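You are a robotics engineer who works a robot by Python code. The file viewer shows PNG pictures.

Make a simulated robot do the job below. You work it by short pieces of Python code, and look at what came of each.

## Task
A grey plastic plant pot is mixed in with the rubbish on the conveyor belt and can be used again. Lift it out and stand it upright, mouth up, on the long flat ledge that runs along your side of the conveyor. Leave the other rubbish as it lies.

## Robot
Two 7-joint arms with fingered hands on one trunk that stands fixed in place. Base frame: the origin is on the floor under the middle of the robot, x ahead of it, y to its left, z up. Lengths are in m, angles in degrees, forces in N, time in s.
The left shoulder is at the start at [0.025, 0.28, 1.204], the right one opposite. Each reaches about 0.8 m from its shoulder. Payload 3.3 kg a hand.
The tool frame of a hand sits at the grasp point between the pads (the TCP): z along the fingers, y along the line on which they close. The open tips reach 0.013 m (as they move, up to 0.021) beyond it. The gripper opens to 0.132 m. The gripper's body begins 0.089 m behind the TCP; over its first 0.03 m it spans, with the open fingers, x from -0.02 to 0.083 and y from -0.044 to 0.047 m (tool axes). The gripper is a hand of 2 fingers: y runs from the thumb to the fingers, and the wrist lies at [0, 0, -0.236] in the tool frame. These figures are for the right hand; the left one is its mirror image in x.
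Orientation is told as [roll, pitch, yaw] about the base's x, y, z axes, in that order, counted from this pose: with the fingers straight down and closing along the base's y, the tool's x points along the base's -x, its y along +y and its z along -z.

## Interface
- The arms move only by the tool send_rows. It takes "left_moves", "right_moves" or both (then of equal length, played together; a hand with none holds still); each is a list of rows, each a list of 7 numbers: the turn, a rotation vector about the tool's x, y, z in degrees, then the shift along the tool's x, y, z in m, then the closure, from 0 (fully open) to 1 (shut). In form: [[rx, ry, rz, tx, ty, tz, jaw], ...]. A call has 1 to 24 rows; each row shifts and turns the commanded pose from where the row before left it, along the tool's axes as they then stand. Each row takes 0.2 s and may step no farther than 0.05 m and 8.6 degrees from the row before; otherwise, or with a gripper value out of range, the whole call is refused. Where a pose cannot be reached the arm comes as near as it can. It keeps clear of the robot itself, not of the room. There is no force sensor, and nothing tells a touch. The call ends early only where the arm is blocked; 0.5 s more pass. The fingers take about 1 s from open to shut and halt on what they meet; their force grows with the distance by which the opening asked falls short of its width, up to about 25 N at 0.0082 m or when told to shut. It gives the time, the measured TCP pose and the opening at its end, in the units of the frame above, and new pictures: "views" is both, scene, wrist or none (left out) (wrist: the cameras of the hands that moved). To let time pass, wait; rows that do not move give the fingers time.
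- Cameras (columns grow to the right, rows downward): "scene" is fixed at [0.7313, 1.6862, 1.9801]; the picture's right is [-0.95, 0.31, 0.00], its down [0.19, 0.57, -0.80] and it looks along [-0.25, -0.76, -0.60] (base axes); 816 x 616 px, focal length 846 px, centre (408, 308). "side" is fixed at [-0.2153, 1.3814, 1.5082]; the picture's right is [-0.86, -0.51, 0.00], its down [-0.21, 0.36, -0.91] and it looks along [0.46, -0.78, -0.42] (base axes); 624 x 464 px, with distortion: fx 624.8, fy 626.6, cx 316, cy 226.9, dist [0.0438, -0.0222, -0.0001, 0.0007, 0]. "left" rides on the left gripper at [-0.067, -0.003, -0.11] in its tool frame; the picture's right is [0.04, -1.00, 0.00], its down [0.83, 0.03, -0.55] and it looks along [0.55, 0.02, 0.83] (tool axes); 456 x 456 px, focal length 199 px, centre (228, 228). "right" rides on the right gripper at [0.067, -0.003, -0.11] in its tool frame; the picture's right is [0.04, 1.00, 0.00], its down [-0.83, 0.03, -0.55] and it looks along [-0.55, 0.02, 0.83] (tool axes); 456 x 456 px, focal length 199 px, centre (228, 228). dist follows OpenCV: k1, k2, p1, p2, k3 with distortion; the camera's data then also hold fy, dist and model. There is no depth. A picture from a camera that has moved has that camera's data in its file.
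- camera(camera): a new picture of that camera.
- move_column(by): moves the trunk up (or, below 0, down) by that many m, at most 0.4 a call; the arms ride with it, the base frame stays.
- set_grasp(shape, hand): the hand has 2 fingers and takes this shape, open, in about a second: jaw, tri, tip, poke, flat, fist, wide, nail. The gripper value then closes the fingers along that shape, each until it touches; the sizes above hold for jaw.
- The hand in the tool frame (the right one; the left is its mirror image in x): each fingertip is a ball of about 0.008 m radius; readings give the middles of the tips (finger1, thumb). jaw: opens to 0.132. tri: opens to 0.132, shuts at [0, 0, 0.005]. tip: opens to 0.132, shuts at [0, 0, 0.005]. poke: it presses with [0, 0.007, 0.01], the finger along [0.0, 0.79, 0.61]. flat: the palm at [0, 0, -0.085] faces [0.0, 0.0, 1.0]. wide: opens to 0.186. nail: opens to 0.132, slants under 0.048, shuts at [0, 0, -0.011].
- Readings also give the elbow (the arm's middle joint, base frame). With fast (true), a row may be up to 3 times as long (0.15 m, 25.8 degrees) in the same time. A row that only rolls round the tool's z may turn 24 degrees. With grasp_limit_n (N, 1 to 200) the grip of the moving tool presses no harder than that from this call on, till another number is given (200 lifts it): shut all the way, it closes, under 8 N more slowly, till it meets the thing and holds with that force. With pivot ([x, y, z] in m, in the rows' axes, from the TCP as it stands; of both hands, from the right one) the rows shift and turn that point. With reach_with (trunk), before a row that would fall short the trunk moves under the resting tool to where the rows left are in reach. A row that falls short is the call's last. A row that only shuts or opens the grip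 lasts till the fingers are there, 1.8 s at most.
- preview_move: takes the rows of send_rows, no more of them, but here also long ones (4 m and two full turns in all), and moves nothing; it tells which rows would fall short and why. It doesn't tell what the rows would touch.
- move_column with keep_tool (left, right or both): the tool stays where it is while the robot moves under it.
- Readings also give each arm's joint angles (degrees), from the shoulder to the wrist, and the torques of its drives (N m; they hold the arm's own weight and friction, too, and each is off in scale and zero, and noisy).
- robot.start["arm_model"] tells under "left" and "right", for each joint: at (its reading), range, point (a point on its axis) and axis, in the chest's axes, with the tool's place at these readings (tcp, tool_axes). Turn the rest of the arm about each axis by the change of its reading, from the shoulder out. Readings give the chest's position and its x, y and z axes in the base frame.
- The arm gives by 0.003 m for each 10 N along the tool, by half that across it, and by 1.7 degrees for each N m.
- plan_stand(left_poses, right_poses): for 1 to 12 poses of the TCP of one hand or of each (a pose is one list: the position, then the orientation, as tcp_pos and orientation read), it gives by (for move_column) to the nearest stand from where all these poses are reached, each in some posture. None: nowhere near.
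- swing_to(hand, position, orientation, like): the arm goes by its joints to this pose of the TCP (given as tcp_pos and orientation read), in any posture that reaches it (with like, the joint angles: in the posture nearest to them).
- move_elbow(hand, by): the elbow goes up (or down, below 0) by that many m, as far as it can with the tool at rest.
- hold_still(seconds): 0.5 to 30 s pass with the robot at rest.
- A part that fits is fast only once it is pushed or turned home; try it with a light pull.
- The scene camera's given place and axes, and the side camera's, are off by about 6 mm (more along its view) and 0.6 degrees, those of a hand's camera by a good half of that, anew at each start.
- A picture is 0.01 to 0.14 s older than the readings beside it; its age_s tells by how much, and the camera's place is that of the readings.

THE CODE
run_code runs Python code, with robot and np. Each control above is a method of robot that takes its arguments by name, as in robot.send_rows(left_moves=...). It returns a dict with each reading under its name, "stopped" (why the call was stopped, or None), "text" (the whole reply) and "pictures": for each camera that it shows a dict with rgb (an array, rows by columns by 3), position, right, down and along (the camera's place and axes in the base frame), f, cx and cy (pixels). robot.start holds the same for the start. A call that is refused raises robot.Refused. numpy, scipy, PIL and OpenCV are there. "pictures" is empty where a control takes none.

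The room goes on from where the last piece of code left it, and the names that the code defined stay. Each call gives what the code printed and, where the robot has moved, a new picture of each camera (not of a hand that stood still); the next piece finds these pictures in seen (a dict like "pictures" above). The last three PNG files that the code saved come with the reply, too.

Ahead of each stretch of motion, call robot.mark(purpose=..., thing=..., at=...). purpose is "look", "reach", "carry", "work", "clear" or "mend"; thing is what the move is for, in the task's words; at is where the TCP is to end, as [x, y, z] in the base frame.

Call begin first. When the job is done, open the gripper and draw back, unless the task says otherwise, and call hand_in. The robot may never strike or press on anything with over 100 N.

Request:
begin()

```text
The code runs in /workdir/runs/start0.
time: 0.0
left_tcp_pos: [0.3189, 0.3506, 1.1146]
left_orientation: [0.0, 0.0, 0.1]
left_grip_width: 0.1319
left_shape: jaw
left_fingertips: [[0.0002, 0.0746, 0.005], [0.0, -0.075, 0.005]]
left_joint angles: [-13.6, 144.0, 31.9, 116.1, -66.2, 47.4, -120.1]
left_joint torques: [7.38, 5.58, 2.59, -3.15, 0.01, -0.06, 0.03]
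left_elbow: [0.1125, 0.4361, 1.4332]
right_tcp_pos: [0.3473, 0.0015, 1.2215]
right_orientation: [-0.1, 0.0, 0.0]
right_grip_width: 0.1319
right_shape: jaw
right_fingertips: [[0.0, 0.0739, 0.0053], [0.0002, -0.0745, 0.0052]]
right_joint angles: [160.5, -18.6, -135.7, 66.1, -28.8, 85.7, 108.4]
right_joint torques: [8.26, 7.57, 0.08, -5.63, 0.02, 0.01, 0.03]
right_elbow: [0.1435, -0.1708, 1.4481]
trunk travel left (down, up): [-0.485, 0.276]
chest position: [0.008, 0.0023, 1.204]
chest axes: [[0.9997, -0.0003, -0.0261], [0.0002, 1.0, -0.0018], [0.0261, 0.0018, 0.9997]]
at 0 s; pictures: scene, right, left, side
```

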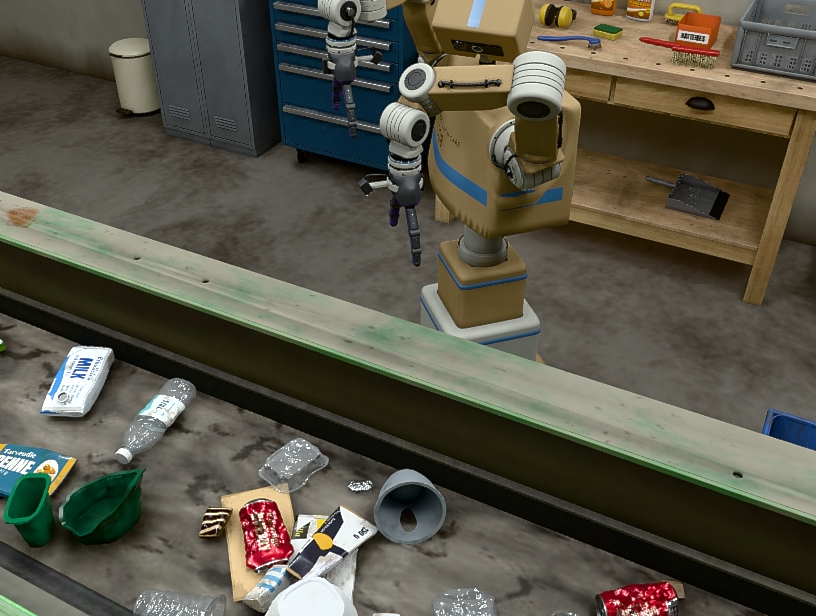

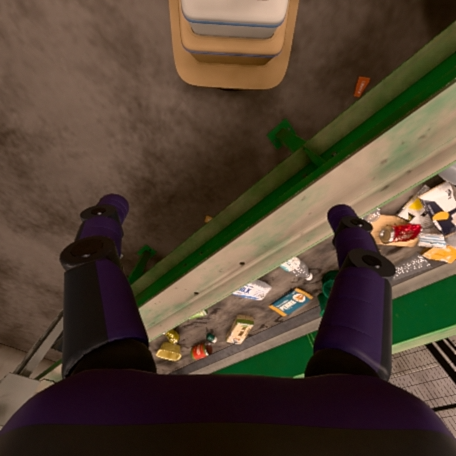

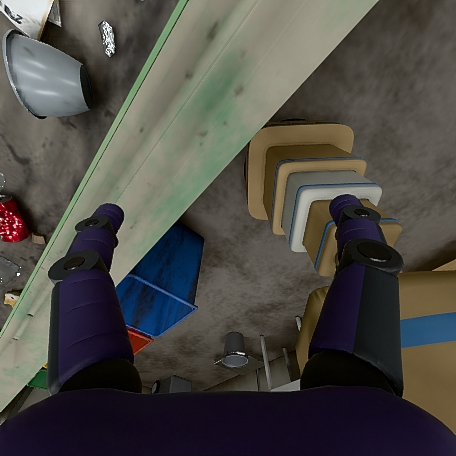

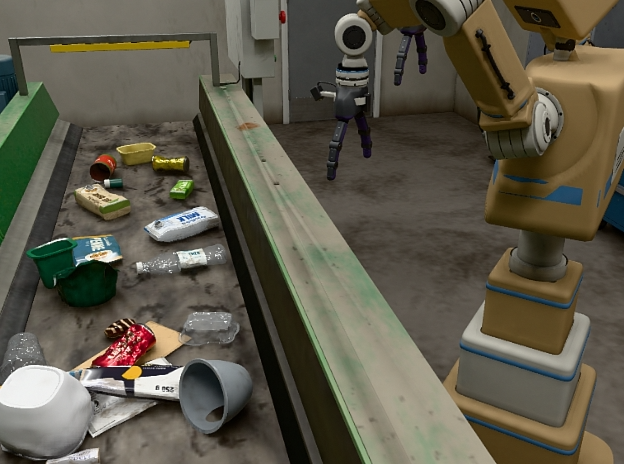

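```python
import numpy as np, cv2, json
from PIL import Image
S=robot.start
print(S.keys())
for k,v in S['pictures'].items():
    print(k,{a:(b if a!='rgb' else b.shape) for a,b in v.items()})
    Image.fromarray(v['rgb']).save(f'start_{k}.png')
print(S['arm_model'])
P=S['pictures']
def crop(img,x0,y0,x1,y1,s,name):
    im=Image.fromarray(img[y0:y1,x0:x1]).resize(((x1-x0)*s,(y1-y0)*s),Image.BICUBIC); im.save(name)
crop(P['scene']['rgb'],340,440,480,570,7,'c1.png')
crop(P['side']['rgb'],150,330,290,460,7,'c2.png')
crop(P['left']['rgb'],0,0,140,140,7,'c3.png')
```

```text
dict_keys(['stopped', 'text', 'time', 'left_tcp_pos', 'left_orientation', 'left_grip_width', 'left_shape', 'left_fingertips', 'left_joint angles', 'left_joint torques', 'left_elbow', 'right_tcp_pos', 'right_orientation', 'right_grip_width', 'right_shape', 'right_fingertips', 'right_joint angles', 'right_joint torques', 'right_elbow', 'trunk travel left (down, up)', 'chest position', 'chest axes', 'pictures', 'arm_model'])
scene {'position': array([0.7313, 1.6862, 1.9801]), 'right': array([-0.9501,  0.3118,  0.    ]), 'down': array([ 0.187 ,  0.5699, -0.8002]), 'along': array([-0.2495, -0.7603, -0.5998]), 'f': 846.2, 'cx': 408.0, 'cy': 308.0, 'age_s': 0.089, 'rgb': (616, 816, 3)}
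right {'position': array([ 2.7910e-01, -1.2000e-03,  1.3308e+00]), 'right': array([-0.0392,  0.9993, -0.0015]), 'down': array([0.8333, 0.0335, 0.5518]), 'along': array([ 0.5514,  0.0203, -0.834 ]), 'f': 199.2, 'cx': 228.0, 'cy': 228.0, 'age_s': 0.093, 'rgb': (456, 456, 3)}
left {'position': array([0.3865, 0.3465, 1.2241]), 'right': array([-0.0404, -0.9992,  0.    ]), 'down': array([-0.832 ,  0.0336,  0.5539]), 'along': array([-0.5534,  0.0223, -0.8327]), 'f': 199.2, 'cx': 228.0, 'cy': 228.0, 'age_s': 0.096, 'rgb': (456, 456, 3)}
side {'position': array([-0.2153,  1.3814,  1.5082]), 'right': array([-0.8608, -0.509 ,  0.    ]), 'down': array([-0.2128,  0.3599, -0.9084]), 'along': array([ 0.4624, -0.7819, -0.4181]), 'f': 624.8, 'cx': 316.0, 'cy': 226.9, 'fy': 626.6, 'dist': array([ 0.0438, -0.0222, -0.0001,  0.0007,  0.    ]), 'model': 'radial', 'age_s': 0.107, 'rgb': (464, 624, 3)}
{'left': {'at': [-13.64, 144.05, 31.92, 116.12, -66.24, 47.4, -120.05], 'range': [[-66.0, 170.0], [-23.0, 147.0], [-147.0, 147.0], [2.0, 144.0], [-84.0, 84.0], [-115.0, 115.0], [-172.0, 172.0]], 'point': [[0.0167, 0.212, 0.0013], [0.0166, 0.278, 0.0014], [0.0331, 0.3292, 0.0703], [0.097, 0.4365, 0.2338], [0.2562, 0.3188, 0.2048], [0.3026, 0.3451, 0.1583], [0.3041, 0.3453, 0.1033]], 'axis': [[0.0, -1.0, -0.0018], [0.9724, 0.0005, -0.2331], [-0.1887, -0.5857, -0.7882], [0.398, 0.6882, -0.6067], [-0.5647, -0.3374, -0.7532], [-0.5014, 0.8651, -0.0117], [-0.028, -0.0027, 0.9996]], 'slides': [False, False, False, False, False, False, False], 'tcp': [0.3092, 0.3458, -0.078], 'tool_axes': [[-0.9996, -0.0008, -0.028], [-0.0009, 1.0, 0.0027], [0.028, 0.0027, -0.9996]]}, 'right': {'at': [160.48, -18.56, -135.73, 66.13, -28.85, 85.67, 108.43], 'range': [[-66.0, 170.0], [-23.0, 147.0], [-147.0, 147.0], [2.0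, 144.0], [-84.0, 84.0], [-115.0, 115.0], [-172.0, 172.0]], 'point': [[0.0167, -0.2163, 0.0005], [0.0167, -0.2824, 0.0004], [0.0441, -0.2547, 0.0786], [0.1252, -0.1714, 0.2484], [0.2606, -0.0254, 0.2676], [0.3277, -0.0031, 0.2642], [0.3292, -0.003, 0.2092]], 'axis': [[0.0, -1.0, -0.0018], [0.9434, 0.0006, -0.3315], [0.3143, 0.3168, 0.8949], [-0.7342, 0.6787, 0.0176], [0.0438, 0.0216, 0.9988], [-0.3162, 0.9487, -0.0066], [0.0278, 0.0023, -0.9996]], 'slides': [False, False, False, False, False, False, False], 'tcp': [0.3343, -0.0026, 0.0279], 'tool_axes': [[-0.9996, -0.0001, -0.0278], [-0.0002, 1.0, 0.0023], [0.0278, 0.0023, -0.9996]]}}
at 0 s; pictures: c1.png, c2.png, c3.png
```

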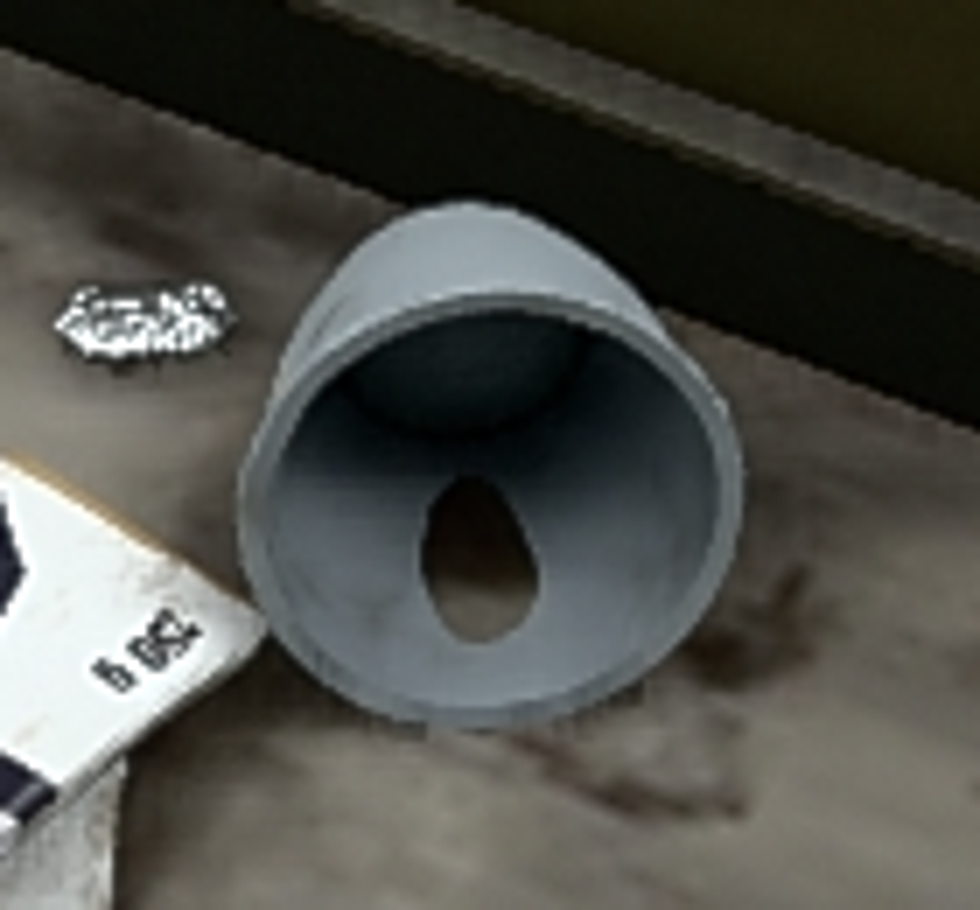

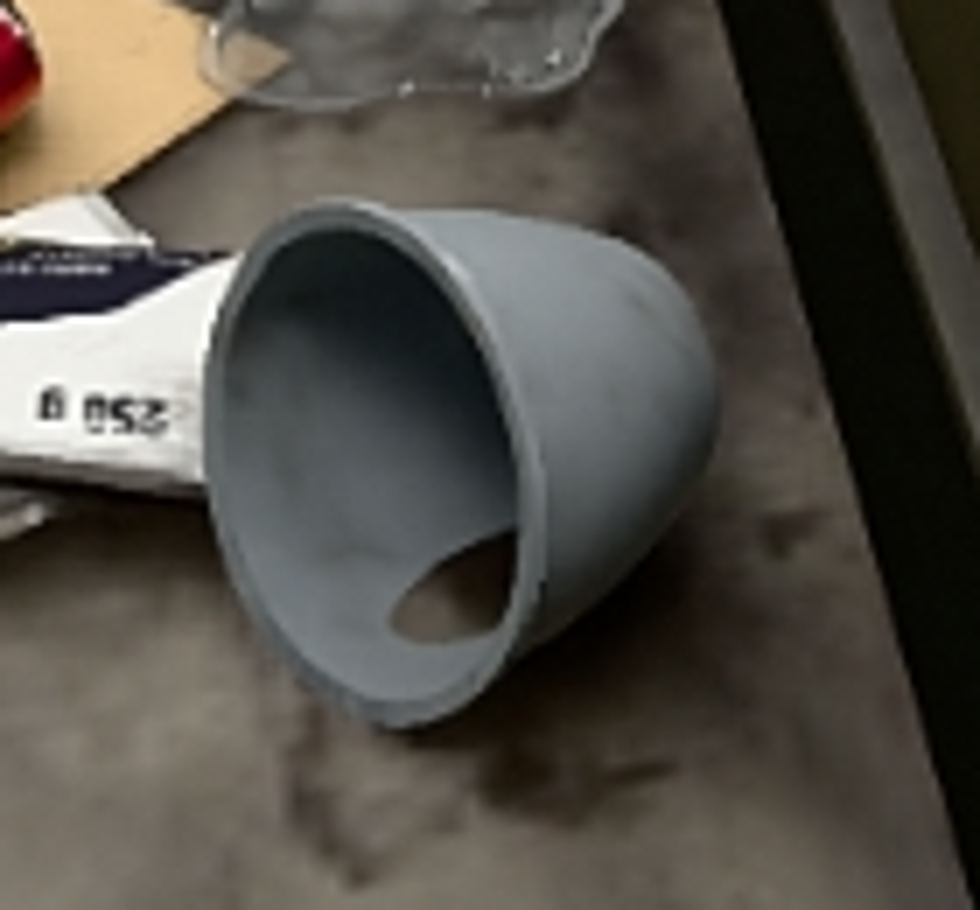

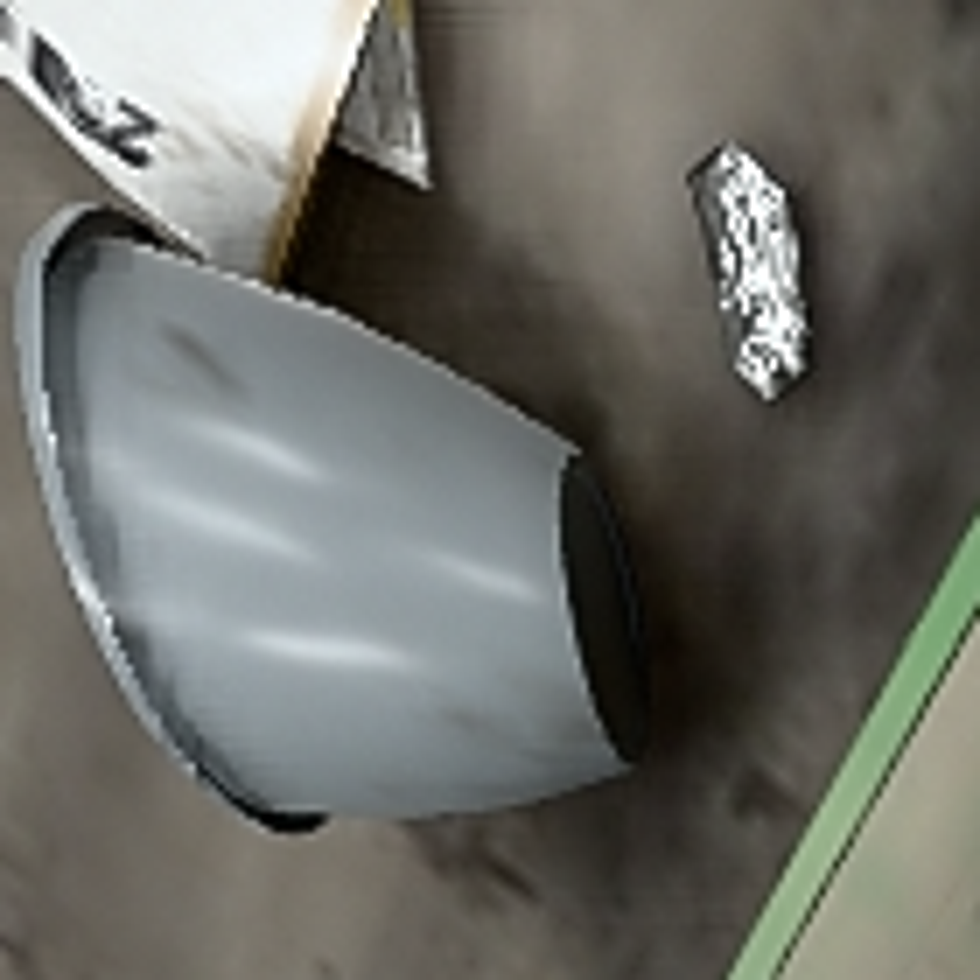

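```python
r1=robot.camera(camera='scene'); r2=robot.camera(camera='side'); r3=robot.camera(camera='left')
print(r1['text'])
for k,r in (('scene',r1),('side',r2),('left',r3)):
    a=P[k]['rgb'].astype(float); b=r['pictures'][k]['rgb'].astype(float)
    print(k,np.abs(a-b).mean(), (np.abs(a-b).max(2)>40).sum())
Image.fromarray(r1['pictures']['scene']['rgb']).resize((1632,1232),Image.BICUBIC).save('c1.png')
Image.fromarray(r2['pictures']['side']['rgb']).resize((1560,1160),Image.BICUBIC).save('c2.png')
Image.fromarray(r3['pictures']['left']['rgb']).resize((1368,1368),Image.BICUBIC).save('c3.png')
```

```text
taken
scene 0.8124131281300399 0
side 0.8002804487179487 0
left 4.219492215553504 1
at 0 s; pictures: c1.png, c2.png, c3.png
```

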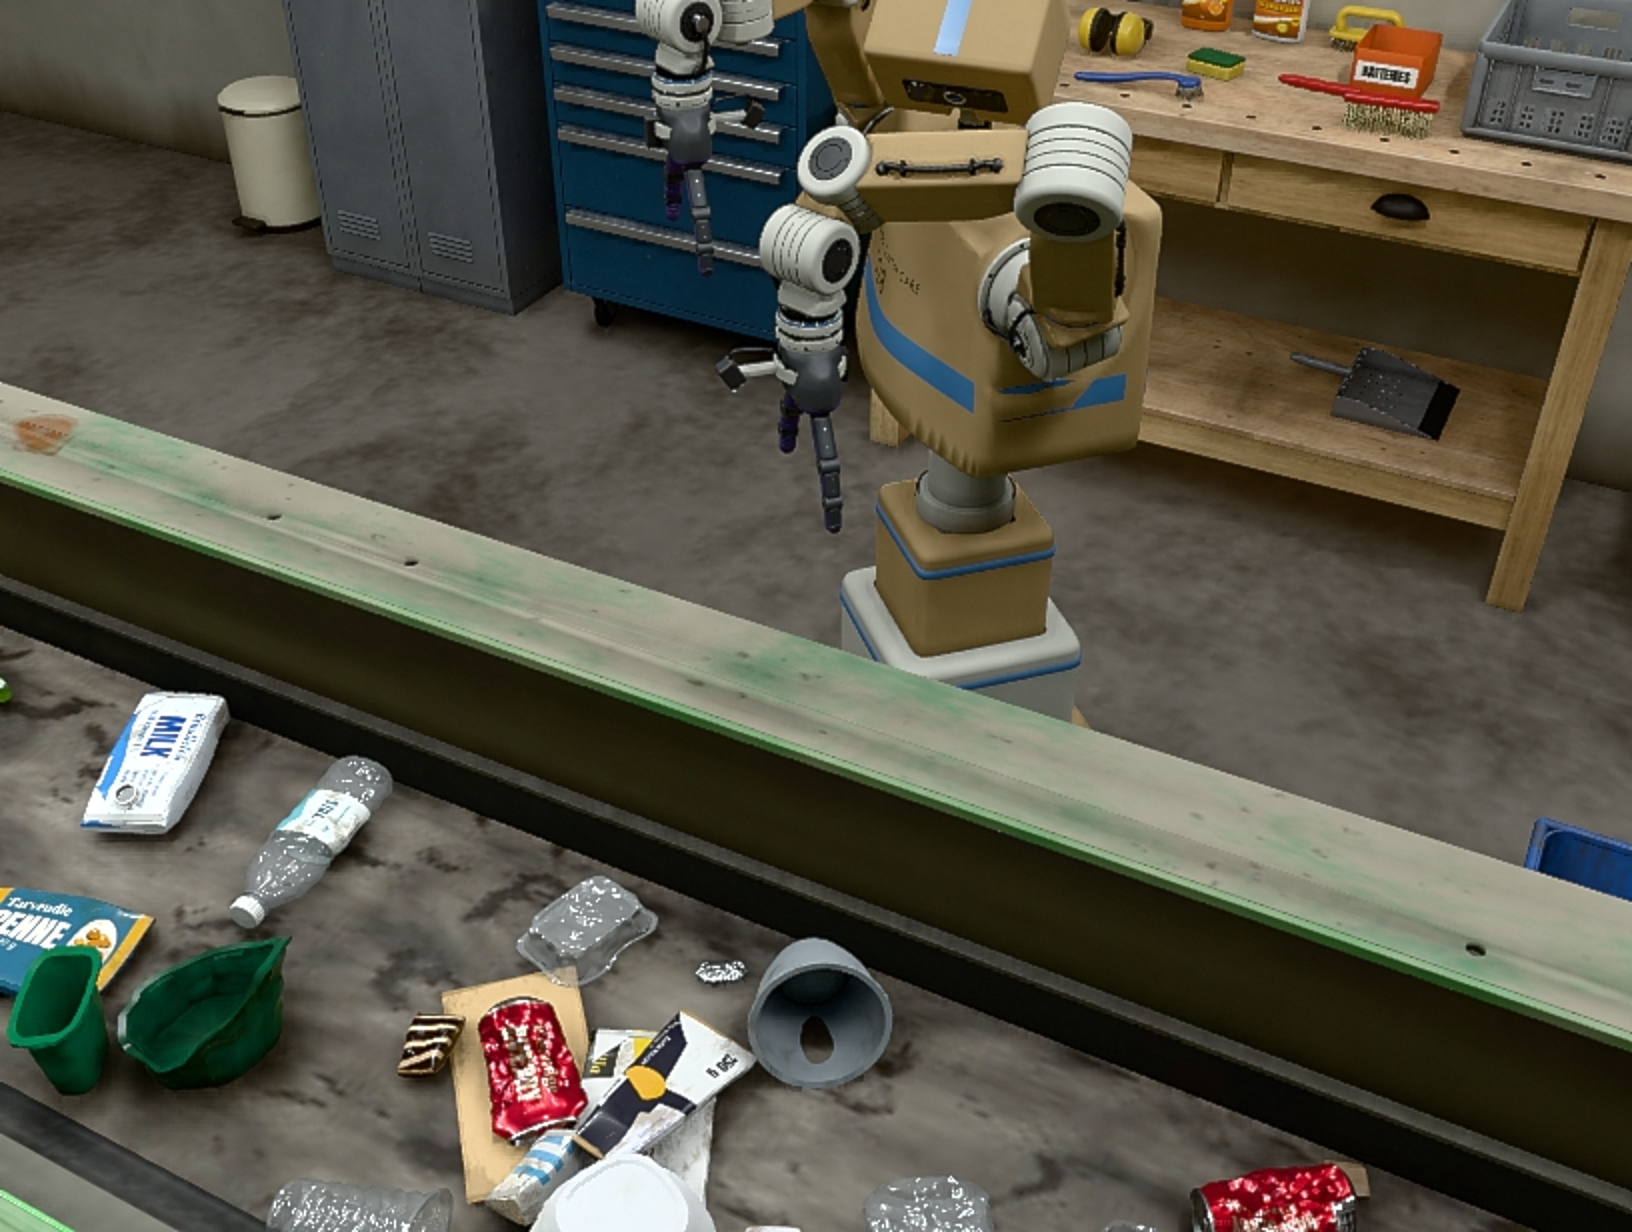

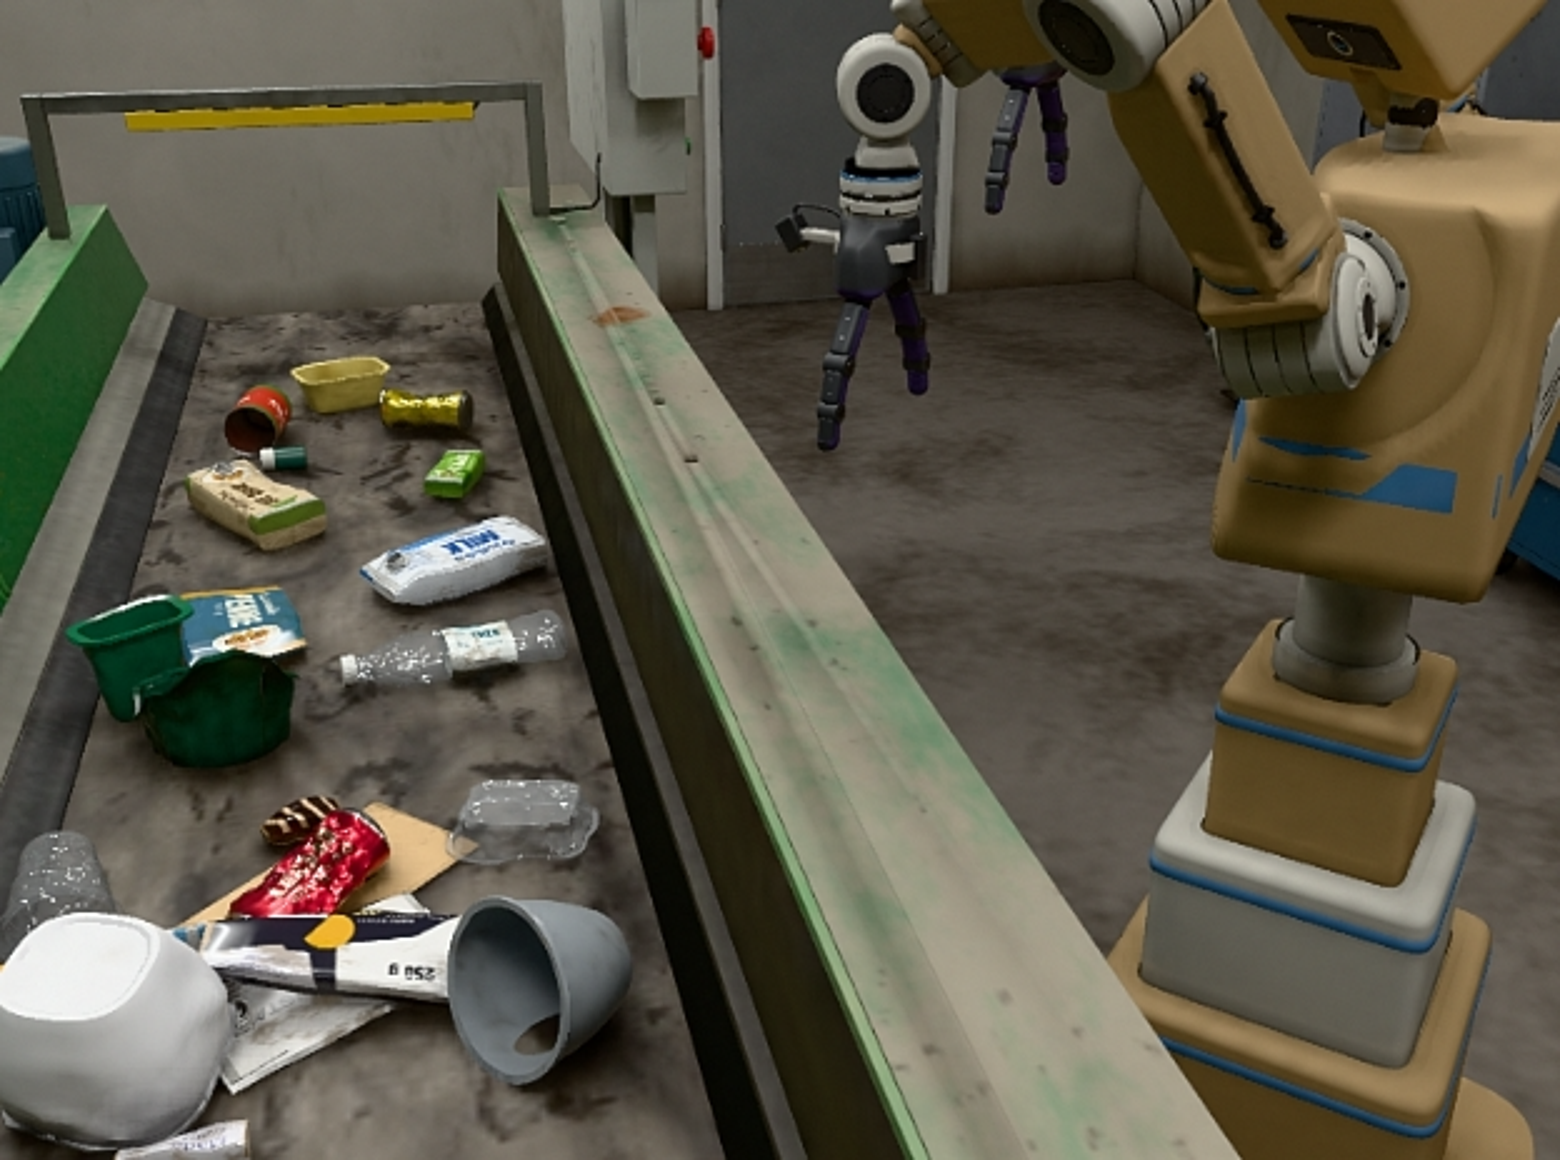

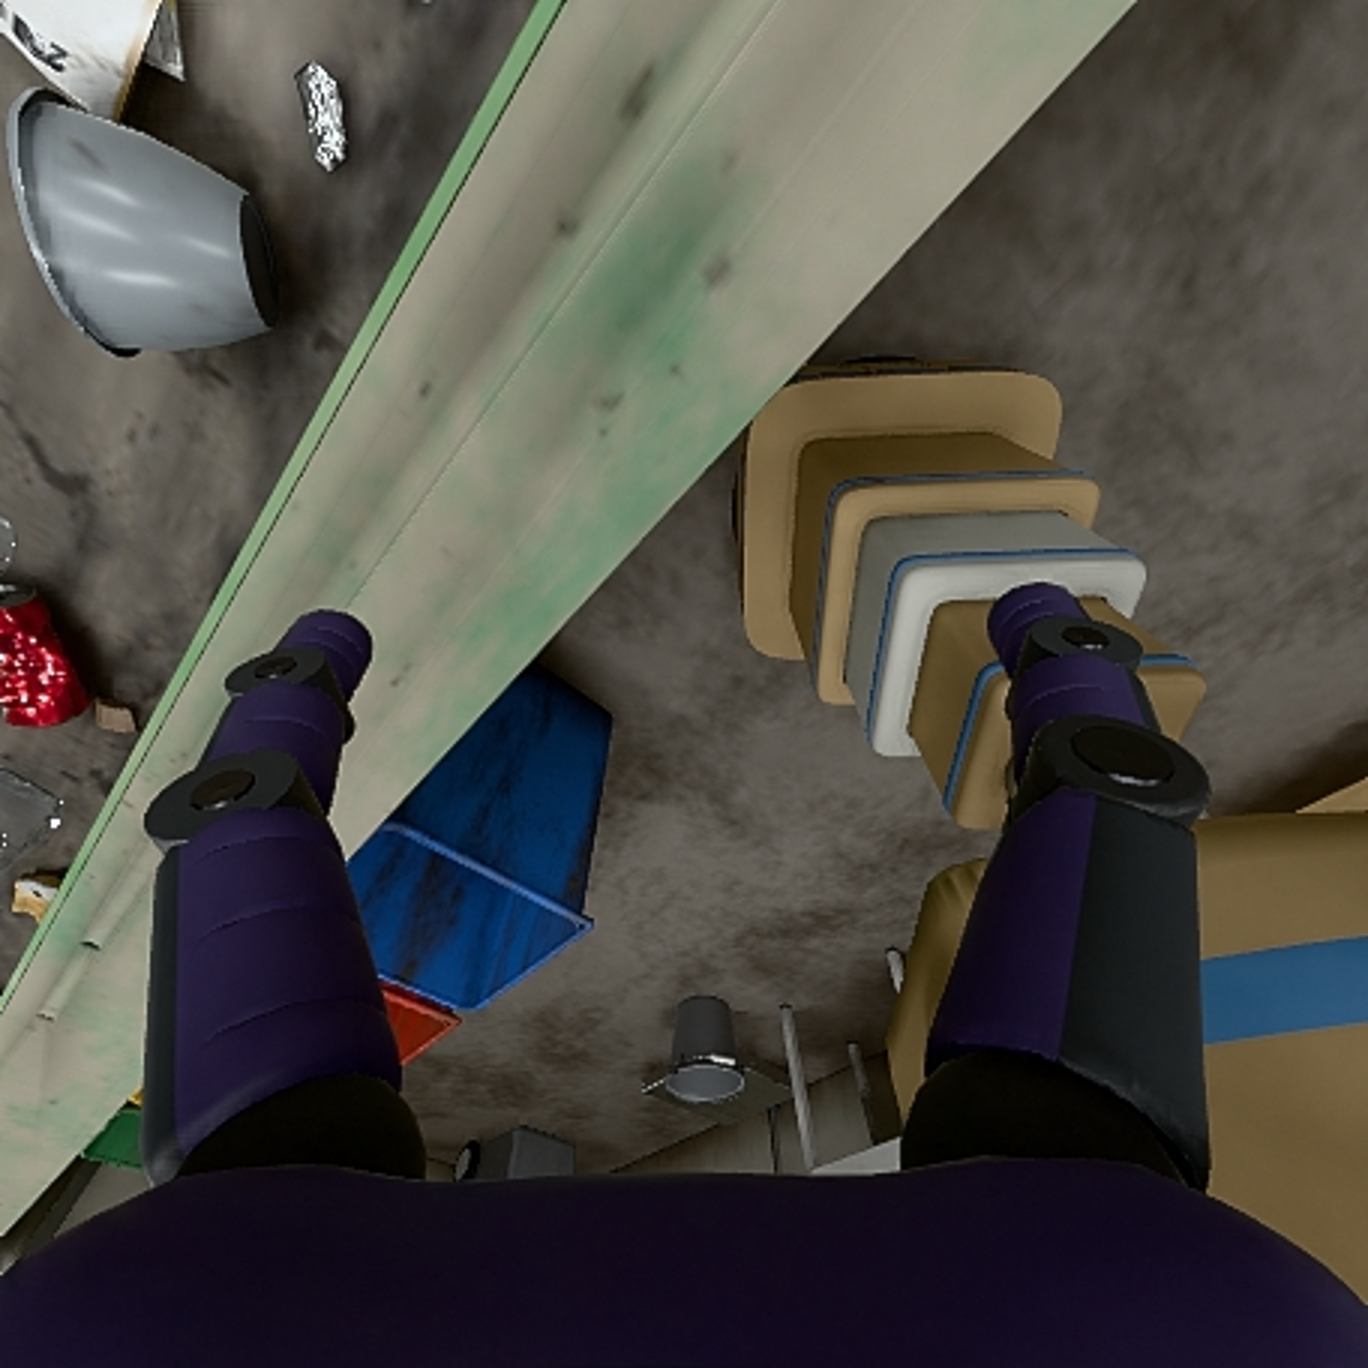

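```python
from scipy.optimize import least_squares
from scipy.spatial.transform import Rotation as Rot
def proj(c,X):
    X=np.atleast_2d(X)-c['position']
    z=X@c['along']; x=X@c['right']/z; y=X@c['down']/z
    if 'dist' in c:
        k1,k2,p1,p2,k3=c['dist']; r2=x*x+y*y; g=1+k1*r2+k2*r2**2+k3*r2**3
        x,y=x*g+2*p1*x*y+p2*(r2+2*x*x), y*g+p1*(r2+2*y*y)+2*p2*x*y
    return np.c_[c['f']*x+c['cx'], c.get('fy',c['f'])*y+c['cy']]
def ray(c,uv):
    x=(uv[0]-c['cx'])/c['f']; y=(uv[1]-c['cy'])/c.get('fy',c['f'])
    if 'dist' in c:
        K=np.array([[c['f'],0,c['cx']],[0,c['fy'],c['cy']],[0,0,1]])
        x,y=cv2.undistortPoints(np.array([[uv]],float),K,c['dist'])[0,0]
    d=c['along']+x*c['right']+y*c['down']; return d/np.linalg.norm(d)
def tri(obs):
    A=np.zeros((3,3));b=np.zeros(3)
    for c,uv in obs:
        d=ray(c,uv);M=np.eye(3)-np.outer(d,d);A+=M;b+=M@c['position']
    X=np.linalg.solve(A,b)
    return X,[np.round(proj(c,X)[0]-uv,1) for c,uv in obs]
def onz(c,uv,z):
    d=ray(c,uv); return c['position']+d*(z-c['position'][2])/d[2]
sc,sd,lf,rt=P['scene'],P['side'],P['left'],P['right']
f2=lambda u,v:((u+.5)/2-.5,(v+.5)/2-.5)
f25=lambda u,v:((u+.5)/2.5-.5,(v+.5)/2.5-.5)
f3=lambda u,v:((u+.5)/3-.5,(v+.5)/3-.5)
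print('hole1',tri([(sc,f2(274,516)),(sd,f25(659,401))]))
print('hole2',tri([(sc,f2(410,562)),(sd,f25(691,459))]))
print('hole1',tri([(sc,f2(274,516)),(sd,f25(659,401)),(rt,(197,293))]))
print('hole2',tri([(sc,f2(410,562)),(sd,f25(691,459)),(rt,(242,263))]))
print('rust',tri([(sc,f2(45,433)),(sd,f25(621,316))]))
print('foil',tri([(sc,f2(721,971)),(lf,f3(323,115))]))
print('spot',tri([(sc,f2(1195,869)),(sd,f25(933,1050)),(lf,f3(567,226))]))
print('spot',tri([(sc,f2(1228,811)),(sd,f25(1006,997)),(lf,f3(716,270))]))
print('cardcorner',tri([(sc,f2(576,968)),(sd,f25(478,846))]))
print('milk cap',tri([(sc,f2(127,797)),(sd,f25(397,560))]))
# finger tips as check
for h in('left','right'):
    for s in(1,-1):
        X=np.array(S[h+'_tcp_pos'])+np.array([0,s*.075,-.005])
        print(h,s,(proj(sc,X)+.5)*2,(proj(sd,X)+.5)*2.5)
```

```text
hole1 (array([ 0.81556599, -0.05191321,  0.91131027]), [array([ 0.2, -1.9]), array([-0.7,  1.3])])
hole2 (array([0.67893577, 0.08441749, 0.90861835]), [array([ 0.1, -2.2]), array([-0.9,  1.6])])
hole1 (array([ 0.82370622, -0.07698938,  0.90035272]), [array([-3.3, -3. ]), array([2., 2.]), array([ 1.8, -0.3])])
hole2 (array([0.68612156, 0.06103407, 0.89717461]), [array([-3.7, -3.1]), array([1.8, 2.4]), array([ 1.9, -0.4])])
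rust (array([ 1.07118816, -0.32651311,  0.91253428]), [array([ 0.1, -1.2]), array([-0.4,  0.8])])
foil (array([0.47900673, 0.58050807, 0.69579493]), [array([-5.4, -0.1]), array([0.5, 7.1])])
spot (array([0.1895452 , 0.54272629, 0.72784259]), [array([-113. ,   -6.2]), array([-14.8, -20.3]), array([-31.8, 113.5])])
spot (array([0.1504958 , 0.47920113, 0.75969658]), [array([-123. ,  -12.3]), array([ -9.9, -24.8]), array([-57.5, 116.7])])
cardcorner (array([0.60469942, 0.53934386, 0.70916633]), [array([-0.3, -3.2]), array([-1.5,  2.5])])
milk cap (array([1.0122646 , 0.20260173, 0.75797184]), [array([ 0. , -2.8]), array([-1.1,  1.8])])
left 1 [[815.68126831 511.23058717]] [[827.14286483 439.48680701]]
left -1 [[769.14035204 433.10839052]] [[917.27501002 385.02293596]]
right 1 [[686.50864044 256.99523565]] [[992.34535031 205.00749123]]
right -1 [[652.53330354 202.22056809]] [[1055.81165316  176.88723784]]
at 0 s; pictures: none, as the robot has not moved
```

```python
from PIL import ImageDraw
def cropg(img,x0,y0,x1,y1,s,name=None,step=10,pts=None,lines=None):
    im=Image.fromarray(img[y0:y1,x0:x1]).resize(((x1-x0)*s,(y1-y0)*s),Image.BICUBIC)
    d=ImageDraw.Draw(im)
    T=lambda u,v:((u-x0+.5)*s,(v-y0+.5)*s)
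    if step:
        for x in range((x0//step+1)*step,x1,step):
            d.line([T(x,y0),T(x,y0+1.5)],fill=(255,255,0)); d.text(T(x,y0+1),str(x),fill=(255,255,0))
        for y in range((y0//step+1)*step,y1,step):
            d.line([T(x0,y),T(x0+1.5,y)],fill=(255,255,0)); d.text(T(x0+1,y),str(y),fill=(255,255,0))
    if pts is not None:
        for p in pts:
            a,b=T(*p); d.ellipse([a-1.5,b-1.5,a+1.5,b+1.5],fill=(255,0,0))
    if lines is not None:
        for L in lines:
            d.line([T(*p) for p in L],fill=(255,0,0))
    if name: im.save(name)
    return im
cropg(sc['rgb'],310,70,450,280,6,'c1.png')
cropg(sd['rgb'],310,40,450,190,7,'c2.png')
cropg(rt['rgb'],130,150,456,390,4,'c3.png',step=20)
```

```text
at 0 s; pictures: c1.png, c2.png, c3.png
```

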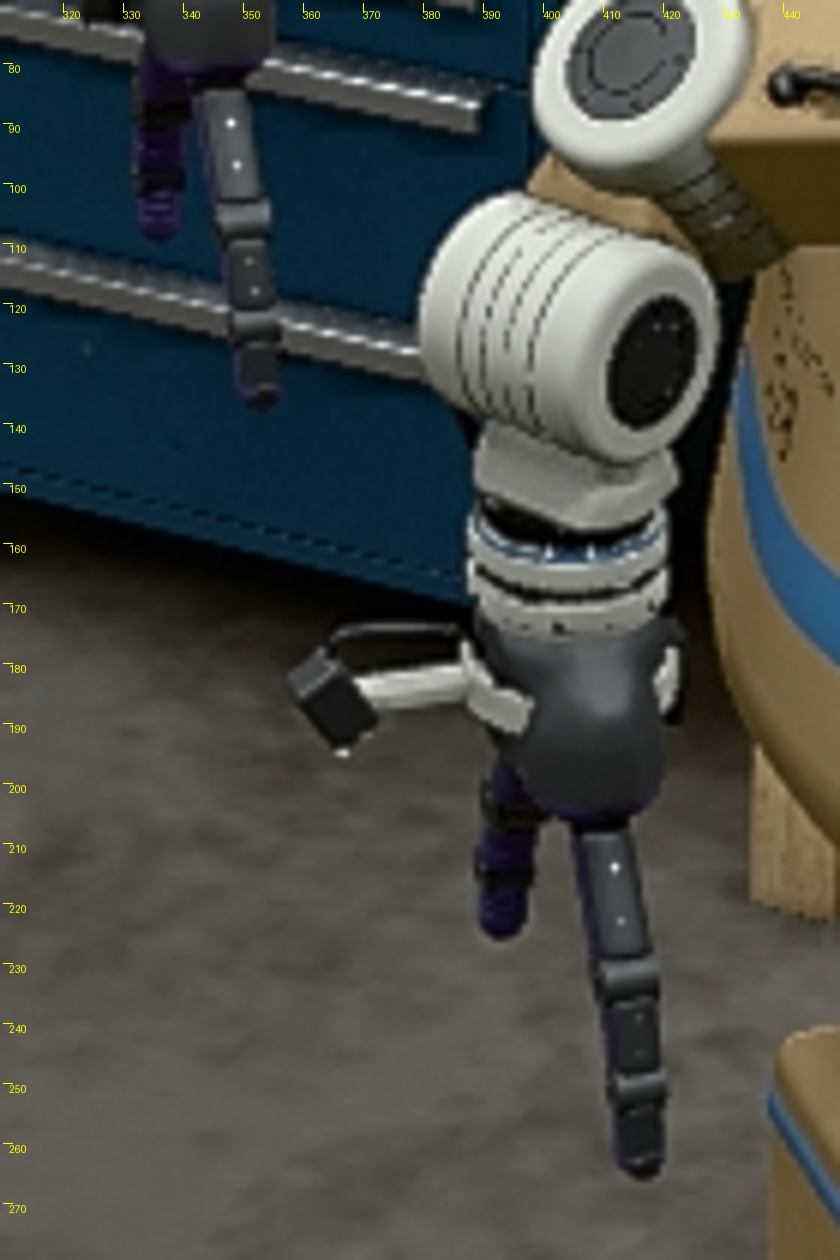

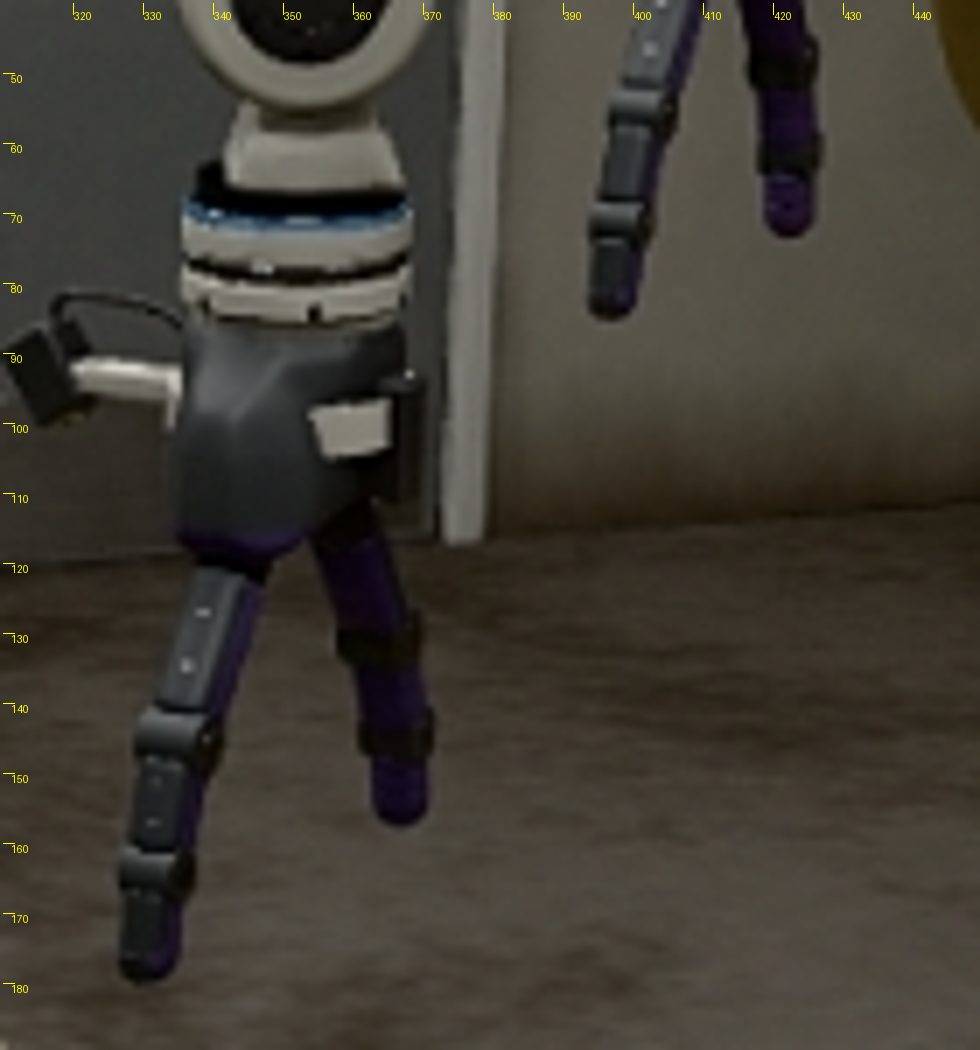

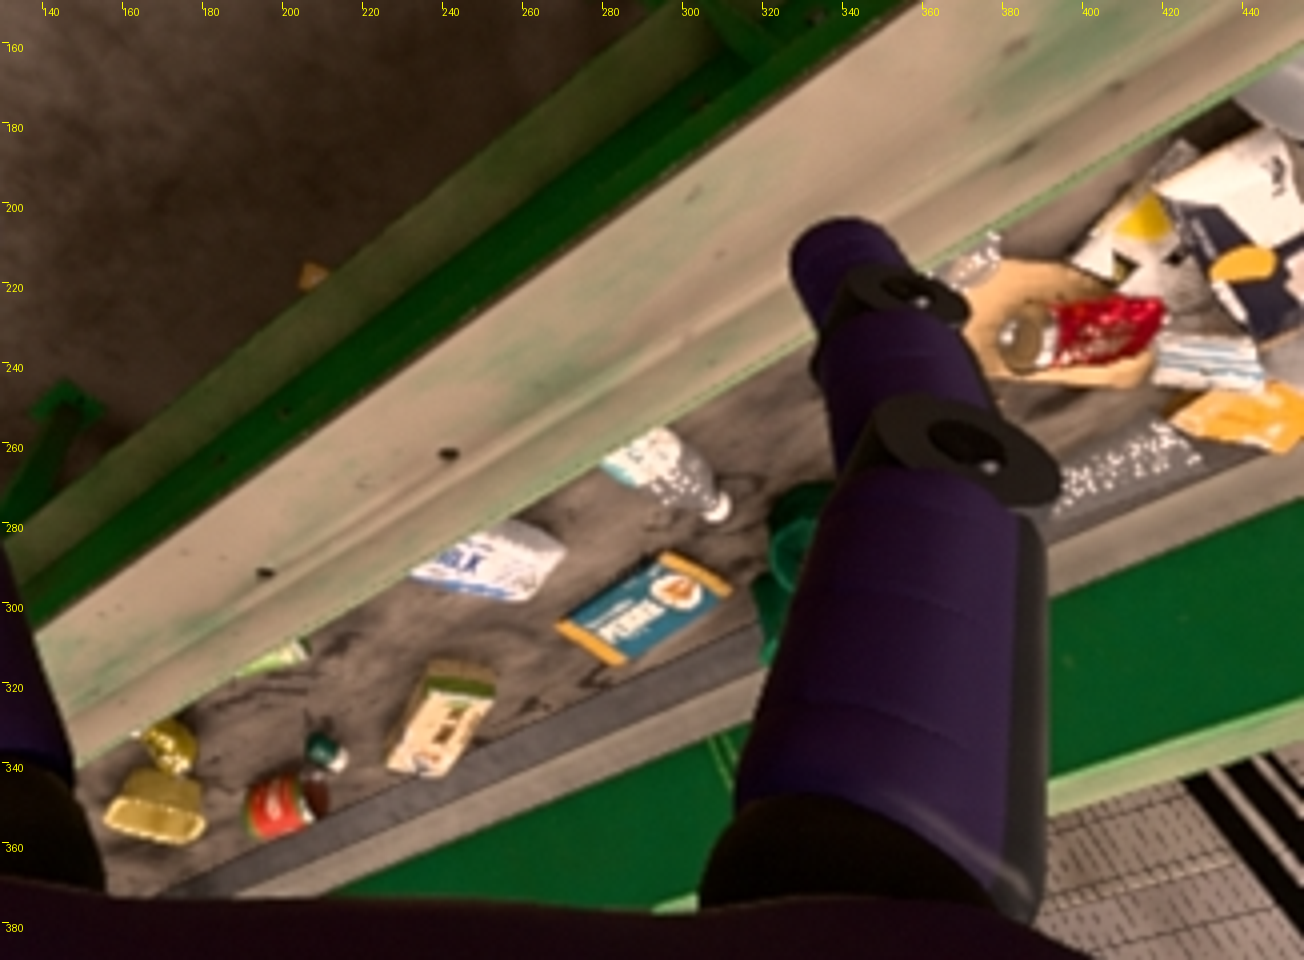

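```python
def adj(c,p):
    R=Rot.from_rotvec(p[:3]).as_matrix(); d=dict(c)
    d['position']=c['position']+p[3:6]
    B=np.array([c['right'],c['down'],c['along']]).T
    U,_,Vt=np.linalg.svd(B); B=R@U@Vt
    d['right'],d['down'],d['along']=B.T
    return d
cams0={'sc':sc,'sd':sd,'lf':lf,'rt':rt}
tips={}
for h in('left','right'):
    for i,s in enumerate((1,-1)):
        ft=np.array(S[h+'_fingertips'][i]); tips[h,s]=np.array(S[h+'_tcp_pos'])+ft*np.array([-1,1,-1])
known=[('sc',tips['left',1],(416.2,261.3),1),('sc',tips['left',-1],(393,221.5),1),('sc',tips['right',1],(352.2,133.5),1),('sc',tips['right',-1],(335.8,105.7),1),
('sd',tips['left',1],(330.9,175.3),1),('sd',tips['left',-1],(366.6,153.7),1),('sd',tips['right',1],(397,81.5),1),('sd',tips['right',-1],(422.2,70),1),
('lf',tips['left',1],(109,216.3),3),('lf',tips['left',-1],(344,208),3),('rt',tips['right',1],(341.5,218),3),('rt',tips['right',-1],(113,209),3)]
feats={'h1':{'sc':(136.8,257.8),'sd':(263.3,160.1),'rt':(195.7,292.7)},
'h2':{'sc':(204.8,280.8),'sd':(276.1,183.3),'rt':(241.7,263)},
'cap':{'sc':f2(247,910),'sd':f25(349,669),'rt':(308.5,276)},
'blob':{'sc':f2(646,1083),'sd':f25(329,931),'rt':(440.5,215.5)},
'foil':{'sc':f2(721,971),'lf':f3(323,115)},
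'card':{'sc':f2(576,968),'sd':f25(478,846)},
'milk':{'sc':f2(127,797),'sd':f25(397,560)},
}
# ledge edges: near (robot side) ; far = inner edge of top (dark line)
near={'sc':[f2(0,382),f2(842,650),f2(1075,724),f2(1526,868)],'sd':[f25(1240,1158),f25(1108,960),f25(668,315)],'lf':[f3(1137,0),f3(808,360),f3(350,858)],'rt':[(138.3,307.5),(359,150)]}
far={'sc':[f2(0,474),f2(1630,1040)],'sd':[f25(930,1158),f25(503,200)],'lf':[f3(566,0),f3(135,768)],'rt':[]}
# pot rim outer points
g1=lambda u,v:(340+(u+.5)/7-.5,440+(v+.5)/7-.5)
g2=lambda u,v:(150+(u+.5)/7-.5,330+(v+.5)/7-.5)
g3=lambda u,v:((u+.5)/7-.5,(v+.5)/7-.5)
rim={'sc':[g1(*p) for p in[(238,510),(262,620),(330,692),(470,730),(600,702),(700,620),(745,480),(722,395),(620,316),(490,292),(370,322),(280,405)]],
'sd':[g2(*p) for p in[(203,420),(215,300),(262,230),(335,198),(420,230),(490,330),(535,450),(545,540),(510,660),(400,730),(310,680),(232,560)]],
'lf':[g3(*p) for p in[(14,300),(25,410),(55,530),(120,670),(190,770)]]}
base={'lf':[g3(*p) for p in[(560,480),(559,560),(575,660),(600,735),(628,766),(650,700),(643,610),(615,510),(580,455)]]}
def potframe(q):
    a=np.array([np.cos(q[3])*np.cos(q[4]),np.sin(q[3])*np.cos(q[4]),np.sin(q[4])])
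    e1=np.cross([0,0,1],a);e1/=np.linalg.norm(e1);e2=np.cross(a,e1)
    return q[:3],a,e1,e2
th=np.linspace(0,2*np.pi,361)
def circ(C,e1,e2,r): return C+r*(np.outer(np.cos(th),e1)+np.outer(np.sin(th),e2))
def dcurve(L,pts):
    out=[]
    A=L[:-1];D=L[1:]-A
    for p in pts:
        t=np.clip(((p-A)*D).sum(1)/(D*D).sum(1),0,1); v=p-(A+t[:,None]*D); n=np.linalg.norm(v,axis=1); i=n.argmin()
        out.append(n[i]*np.sign(D[i,0]*v[i,1]-D[i,1]*v[i,0]))
    return out
names=list(cams0); fn=list(feats)
def unpack(x):
    C={n:adj(cams0[n],x[6*i:6*i+6]) for i,n in enumerate(names)}
    F={n:x[24+3*i:27+3*i] for i,n in enumerate(fn)}
    k=24+3*len(fn)
    return C,F,x[k:k+4],x[k+4:]
def res(x):
    C,F,L,q=unpack(x); r=[]
    for i,n in enumerate(names):
        s=1 if n in('sc','sd') else .55
        r+=list(x[6*i:6*i+3]/np.radians(.45*s))+list(x[6*i+3:6*i+6]/(.005*s))
    for n,X,uv,s in known: r+=list((proj(C[n],X)[0]-uv)/s)
    for f in fn:
        for n,uv in feats[f].items(): r+=list((proj(C[n],F[f])[0]-uv)/(.7 if f[0]=='h' else 1.5))
    nn=np.array([np.cos(L[0]),np.sin(L[0]),0]); tt=np.array([-nn[1],nn[0],0])
    for E,d in((near,L[1]),(far,L[2])):
        for n,pts in E.items():
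            X0=nn*d+[0,0,L[3]]; N=np.cross(X0-C[n]['position'],tt);N/=np.linalg.norm(N)
            for p in pts: r.append(ray(C[n],p)@N*C[n]['f']/1.0)
    r+=[(F['h1'][2]-L[3])/.002,(F['h2'][2]-L[3])/.002]
    c,a,e1,e2=potframe(q)
    for n,pts in rim.items(): r+=list(np.array(dcurve(proj(C[n],circ(c,e1,e2,q[5])),np.array(pts)))/1.0)
    for n,pts in base.items(): r+=list(np.array(dcurve(proj(C[n],circ(c-a*q[7],e1,e2,q[6])),np.array(pts)))/1.0)
    r.append((q[7]-.1)/.05)
    return np.array(r)
x0=np.r_[np.zeros(24),np.concatenate([tri([(cams0[n],uv) for n,uv in feats[f].items()])[0] for f in fn]),[np.radians(45),.45,.58,.905],[.45,.68,.76,np.radians(75),.25,.06,.035,.1]]
sol=least_squares(res,x0,loss='soft_l1',x_scale=.01)
C,F,L,q=unpack(sol.x)
np.set_printoptions(precision=4,suppress=True,linewidth=160)
print(sol.cost); print(np.round(sol.fun,1))
print(sol.x[:24].reshape(4,6)); print(F); print(L,np.degrees(L[0])); print(q,np.degrees(q[3:5]))
c,a,e1,e2=potframe(q)
for n,box,nm in(('sc',(340,440,480,570),'c1.png'),('sd',(150,330,290,460),'c2.png'),('lf',(0,0,140,140),'c3.png')):
    cropg(C[n]['rgb'],*box,7,nm,lines=[proj(C[n],circ(c,e1,e2,q[5])),proj(C[n],circ(c-a*q[7],e1,e2,q[6]))])
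```

```text
11.993742524260224
[-0.5  0.3  1.5  0.  -0.9  0.4  0.2  0.3 -0.3  0.8  0.3  0.5 -0.2  0.4  0.5 -1.9 -0.1 -0.7 -0.2 -1.2  0.5  1.2 -0.1 -0.1 -0.1 -0.3  0.   0.3  0.1 -0.2 -0.1
  0.3  0.3 -0.2  0.2 -0.5 -0.2 -0.3 -0.3 -0.1  0.5 -0.1 -0.5 -0.  -0.6 -0.1  0.5  0.  -0.1  0.1  0.3  0.5 -0.   0.2  0.2  0.1 -0.   0.4 -0.2  0.4  0.1  0.2
 -0.1 -0.4 -0.1 -0.3 -0.3  0.1  0.2 -0.   0.3 -0.1 -0.2 -0.  -0.   0.1  0.   0.   0.  -0.  -0.  -0.4 -0.3  0.5 -0.3 -0.3 -0.4 -0.1  0.6 -0.3 -0.   0.3  0.1
  0.1 -0.8  0.2  1.2  2.3 -0.9  0.4 -0.5  0.3  0.3  0.2 -0.3 -0.1  0.2  0.1  0.1 -0.4 -0.3  0.4 -0.3  0.   0.4 -0.4 -0.2  0.3 -0.3  0.2  0.5 -0.6 -0.   0.5
 -0.2  0.5 -0.  -0.  -0.5 -0.  -0.2  0.3  0.6  0.4  0.1 -0.3 -0.5 -0.1  0.2 -0.2 -0.1  0.1 -0.2]
[[-0.0041  0.002   0.0116  0.0002 -0.0044  0.0021]
 [ 0.0015  0.0023 -0.0026  0.0042  0.0016  0.0024]
 [-0.0007  0.0017  0.002  -0.0051 -0.0003 -0.002 ]
 [-0.0008 -0.0052  0.0022  0.0032 -0.0004 -0.0002]]
{'h1': array([ 0.8368, -0.0878,  0.8979]), 'h2': array([0.6959, 0.0547, 0.8976]), 'cap': array([0.9192, 0.3717, 0.7266]), 'blob': array([0.5872, 0.7207, 0.7526]), 'foil': array([0.4803, 0.5726, 0.7045]), 'card': array([0.6154, 0.5237, 0.7017]), 'milk': array([1.0322, 0.1793, 0.7453])}
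[0.7843 0.4509 0.6074 0.8972] 44.937183127470625
[0.4212 0.7123 0.76   1.3733 0.2717 0.0673 0.0369 0.0896] [78.6819 15.5689]
at 0 s; pictures: c1.png, c2.png, c3.png
```

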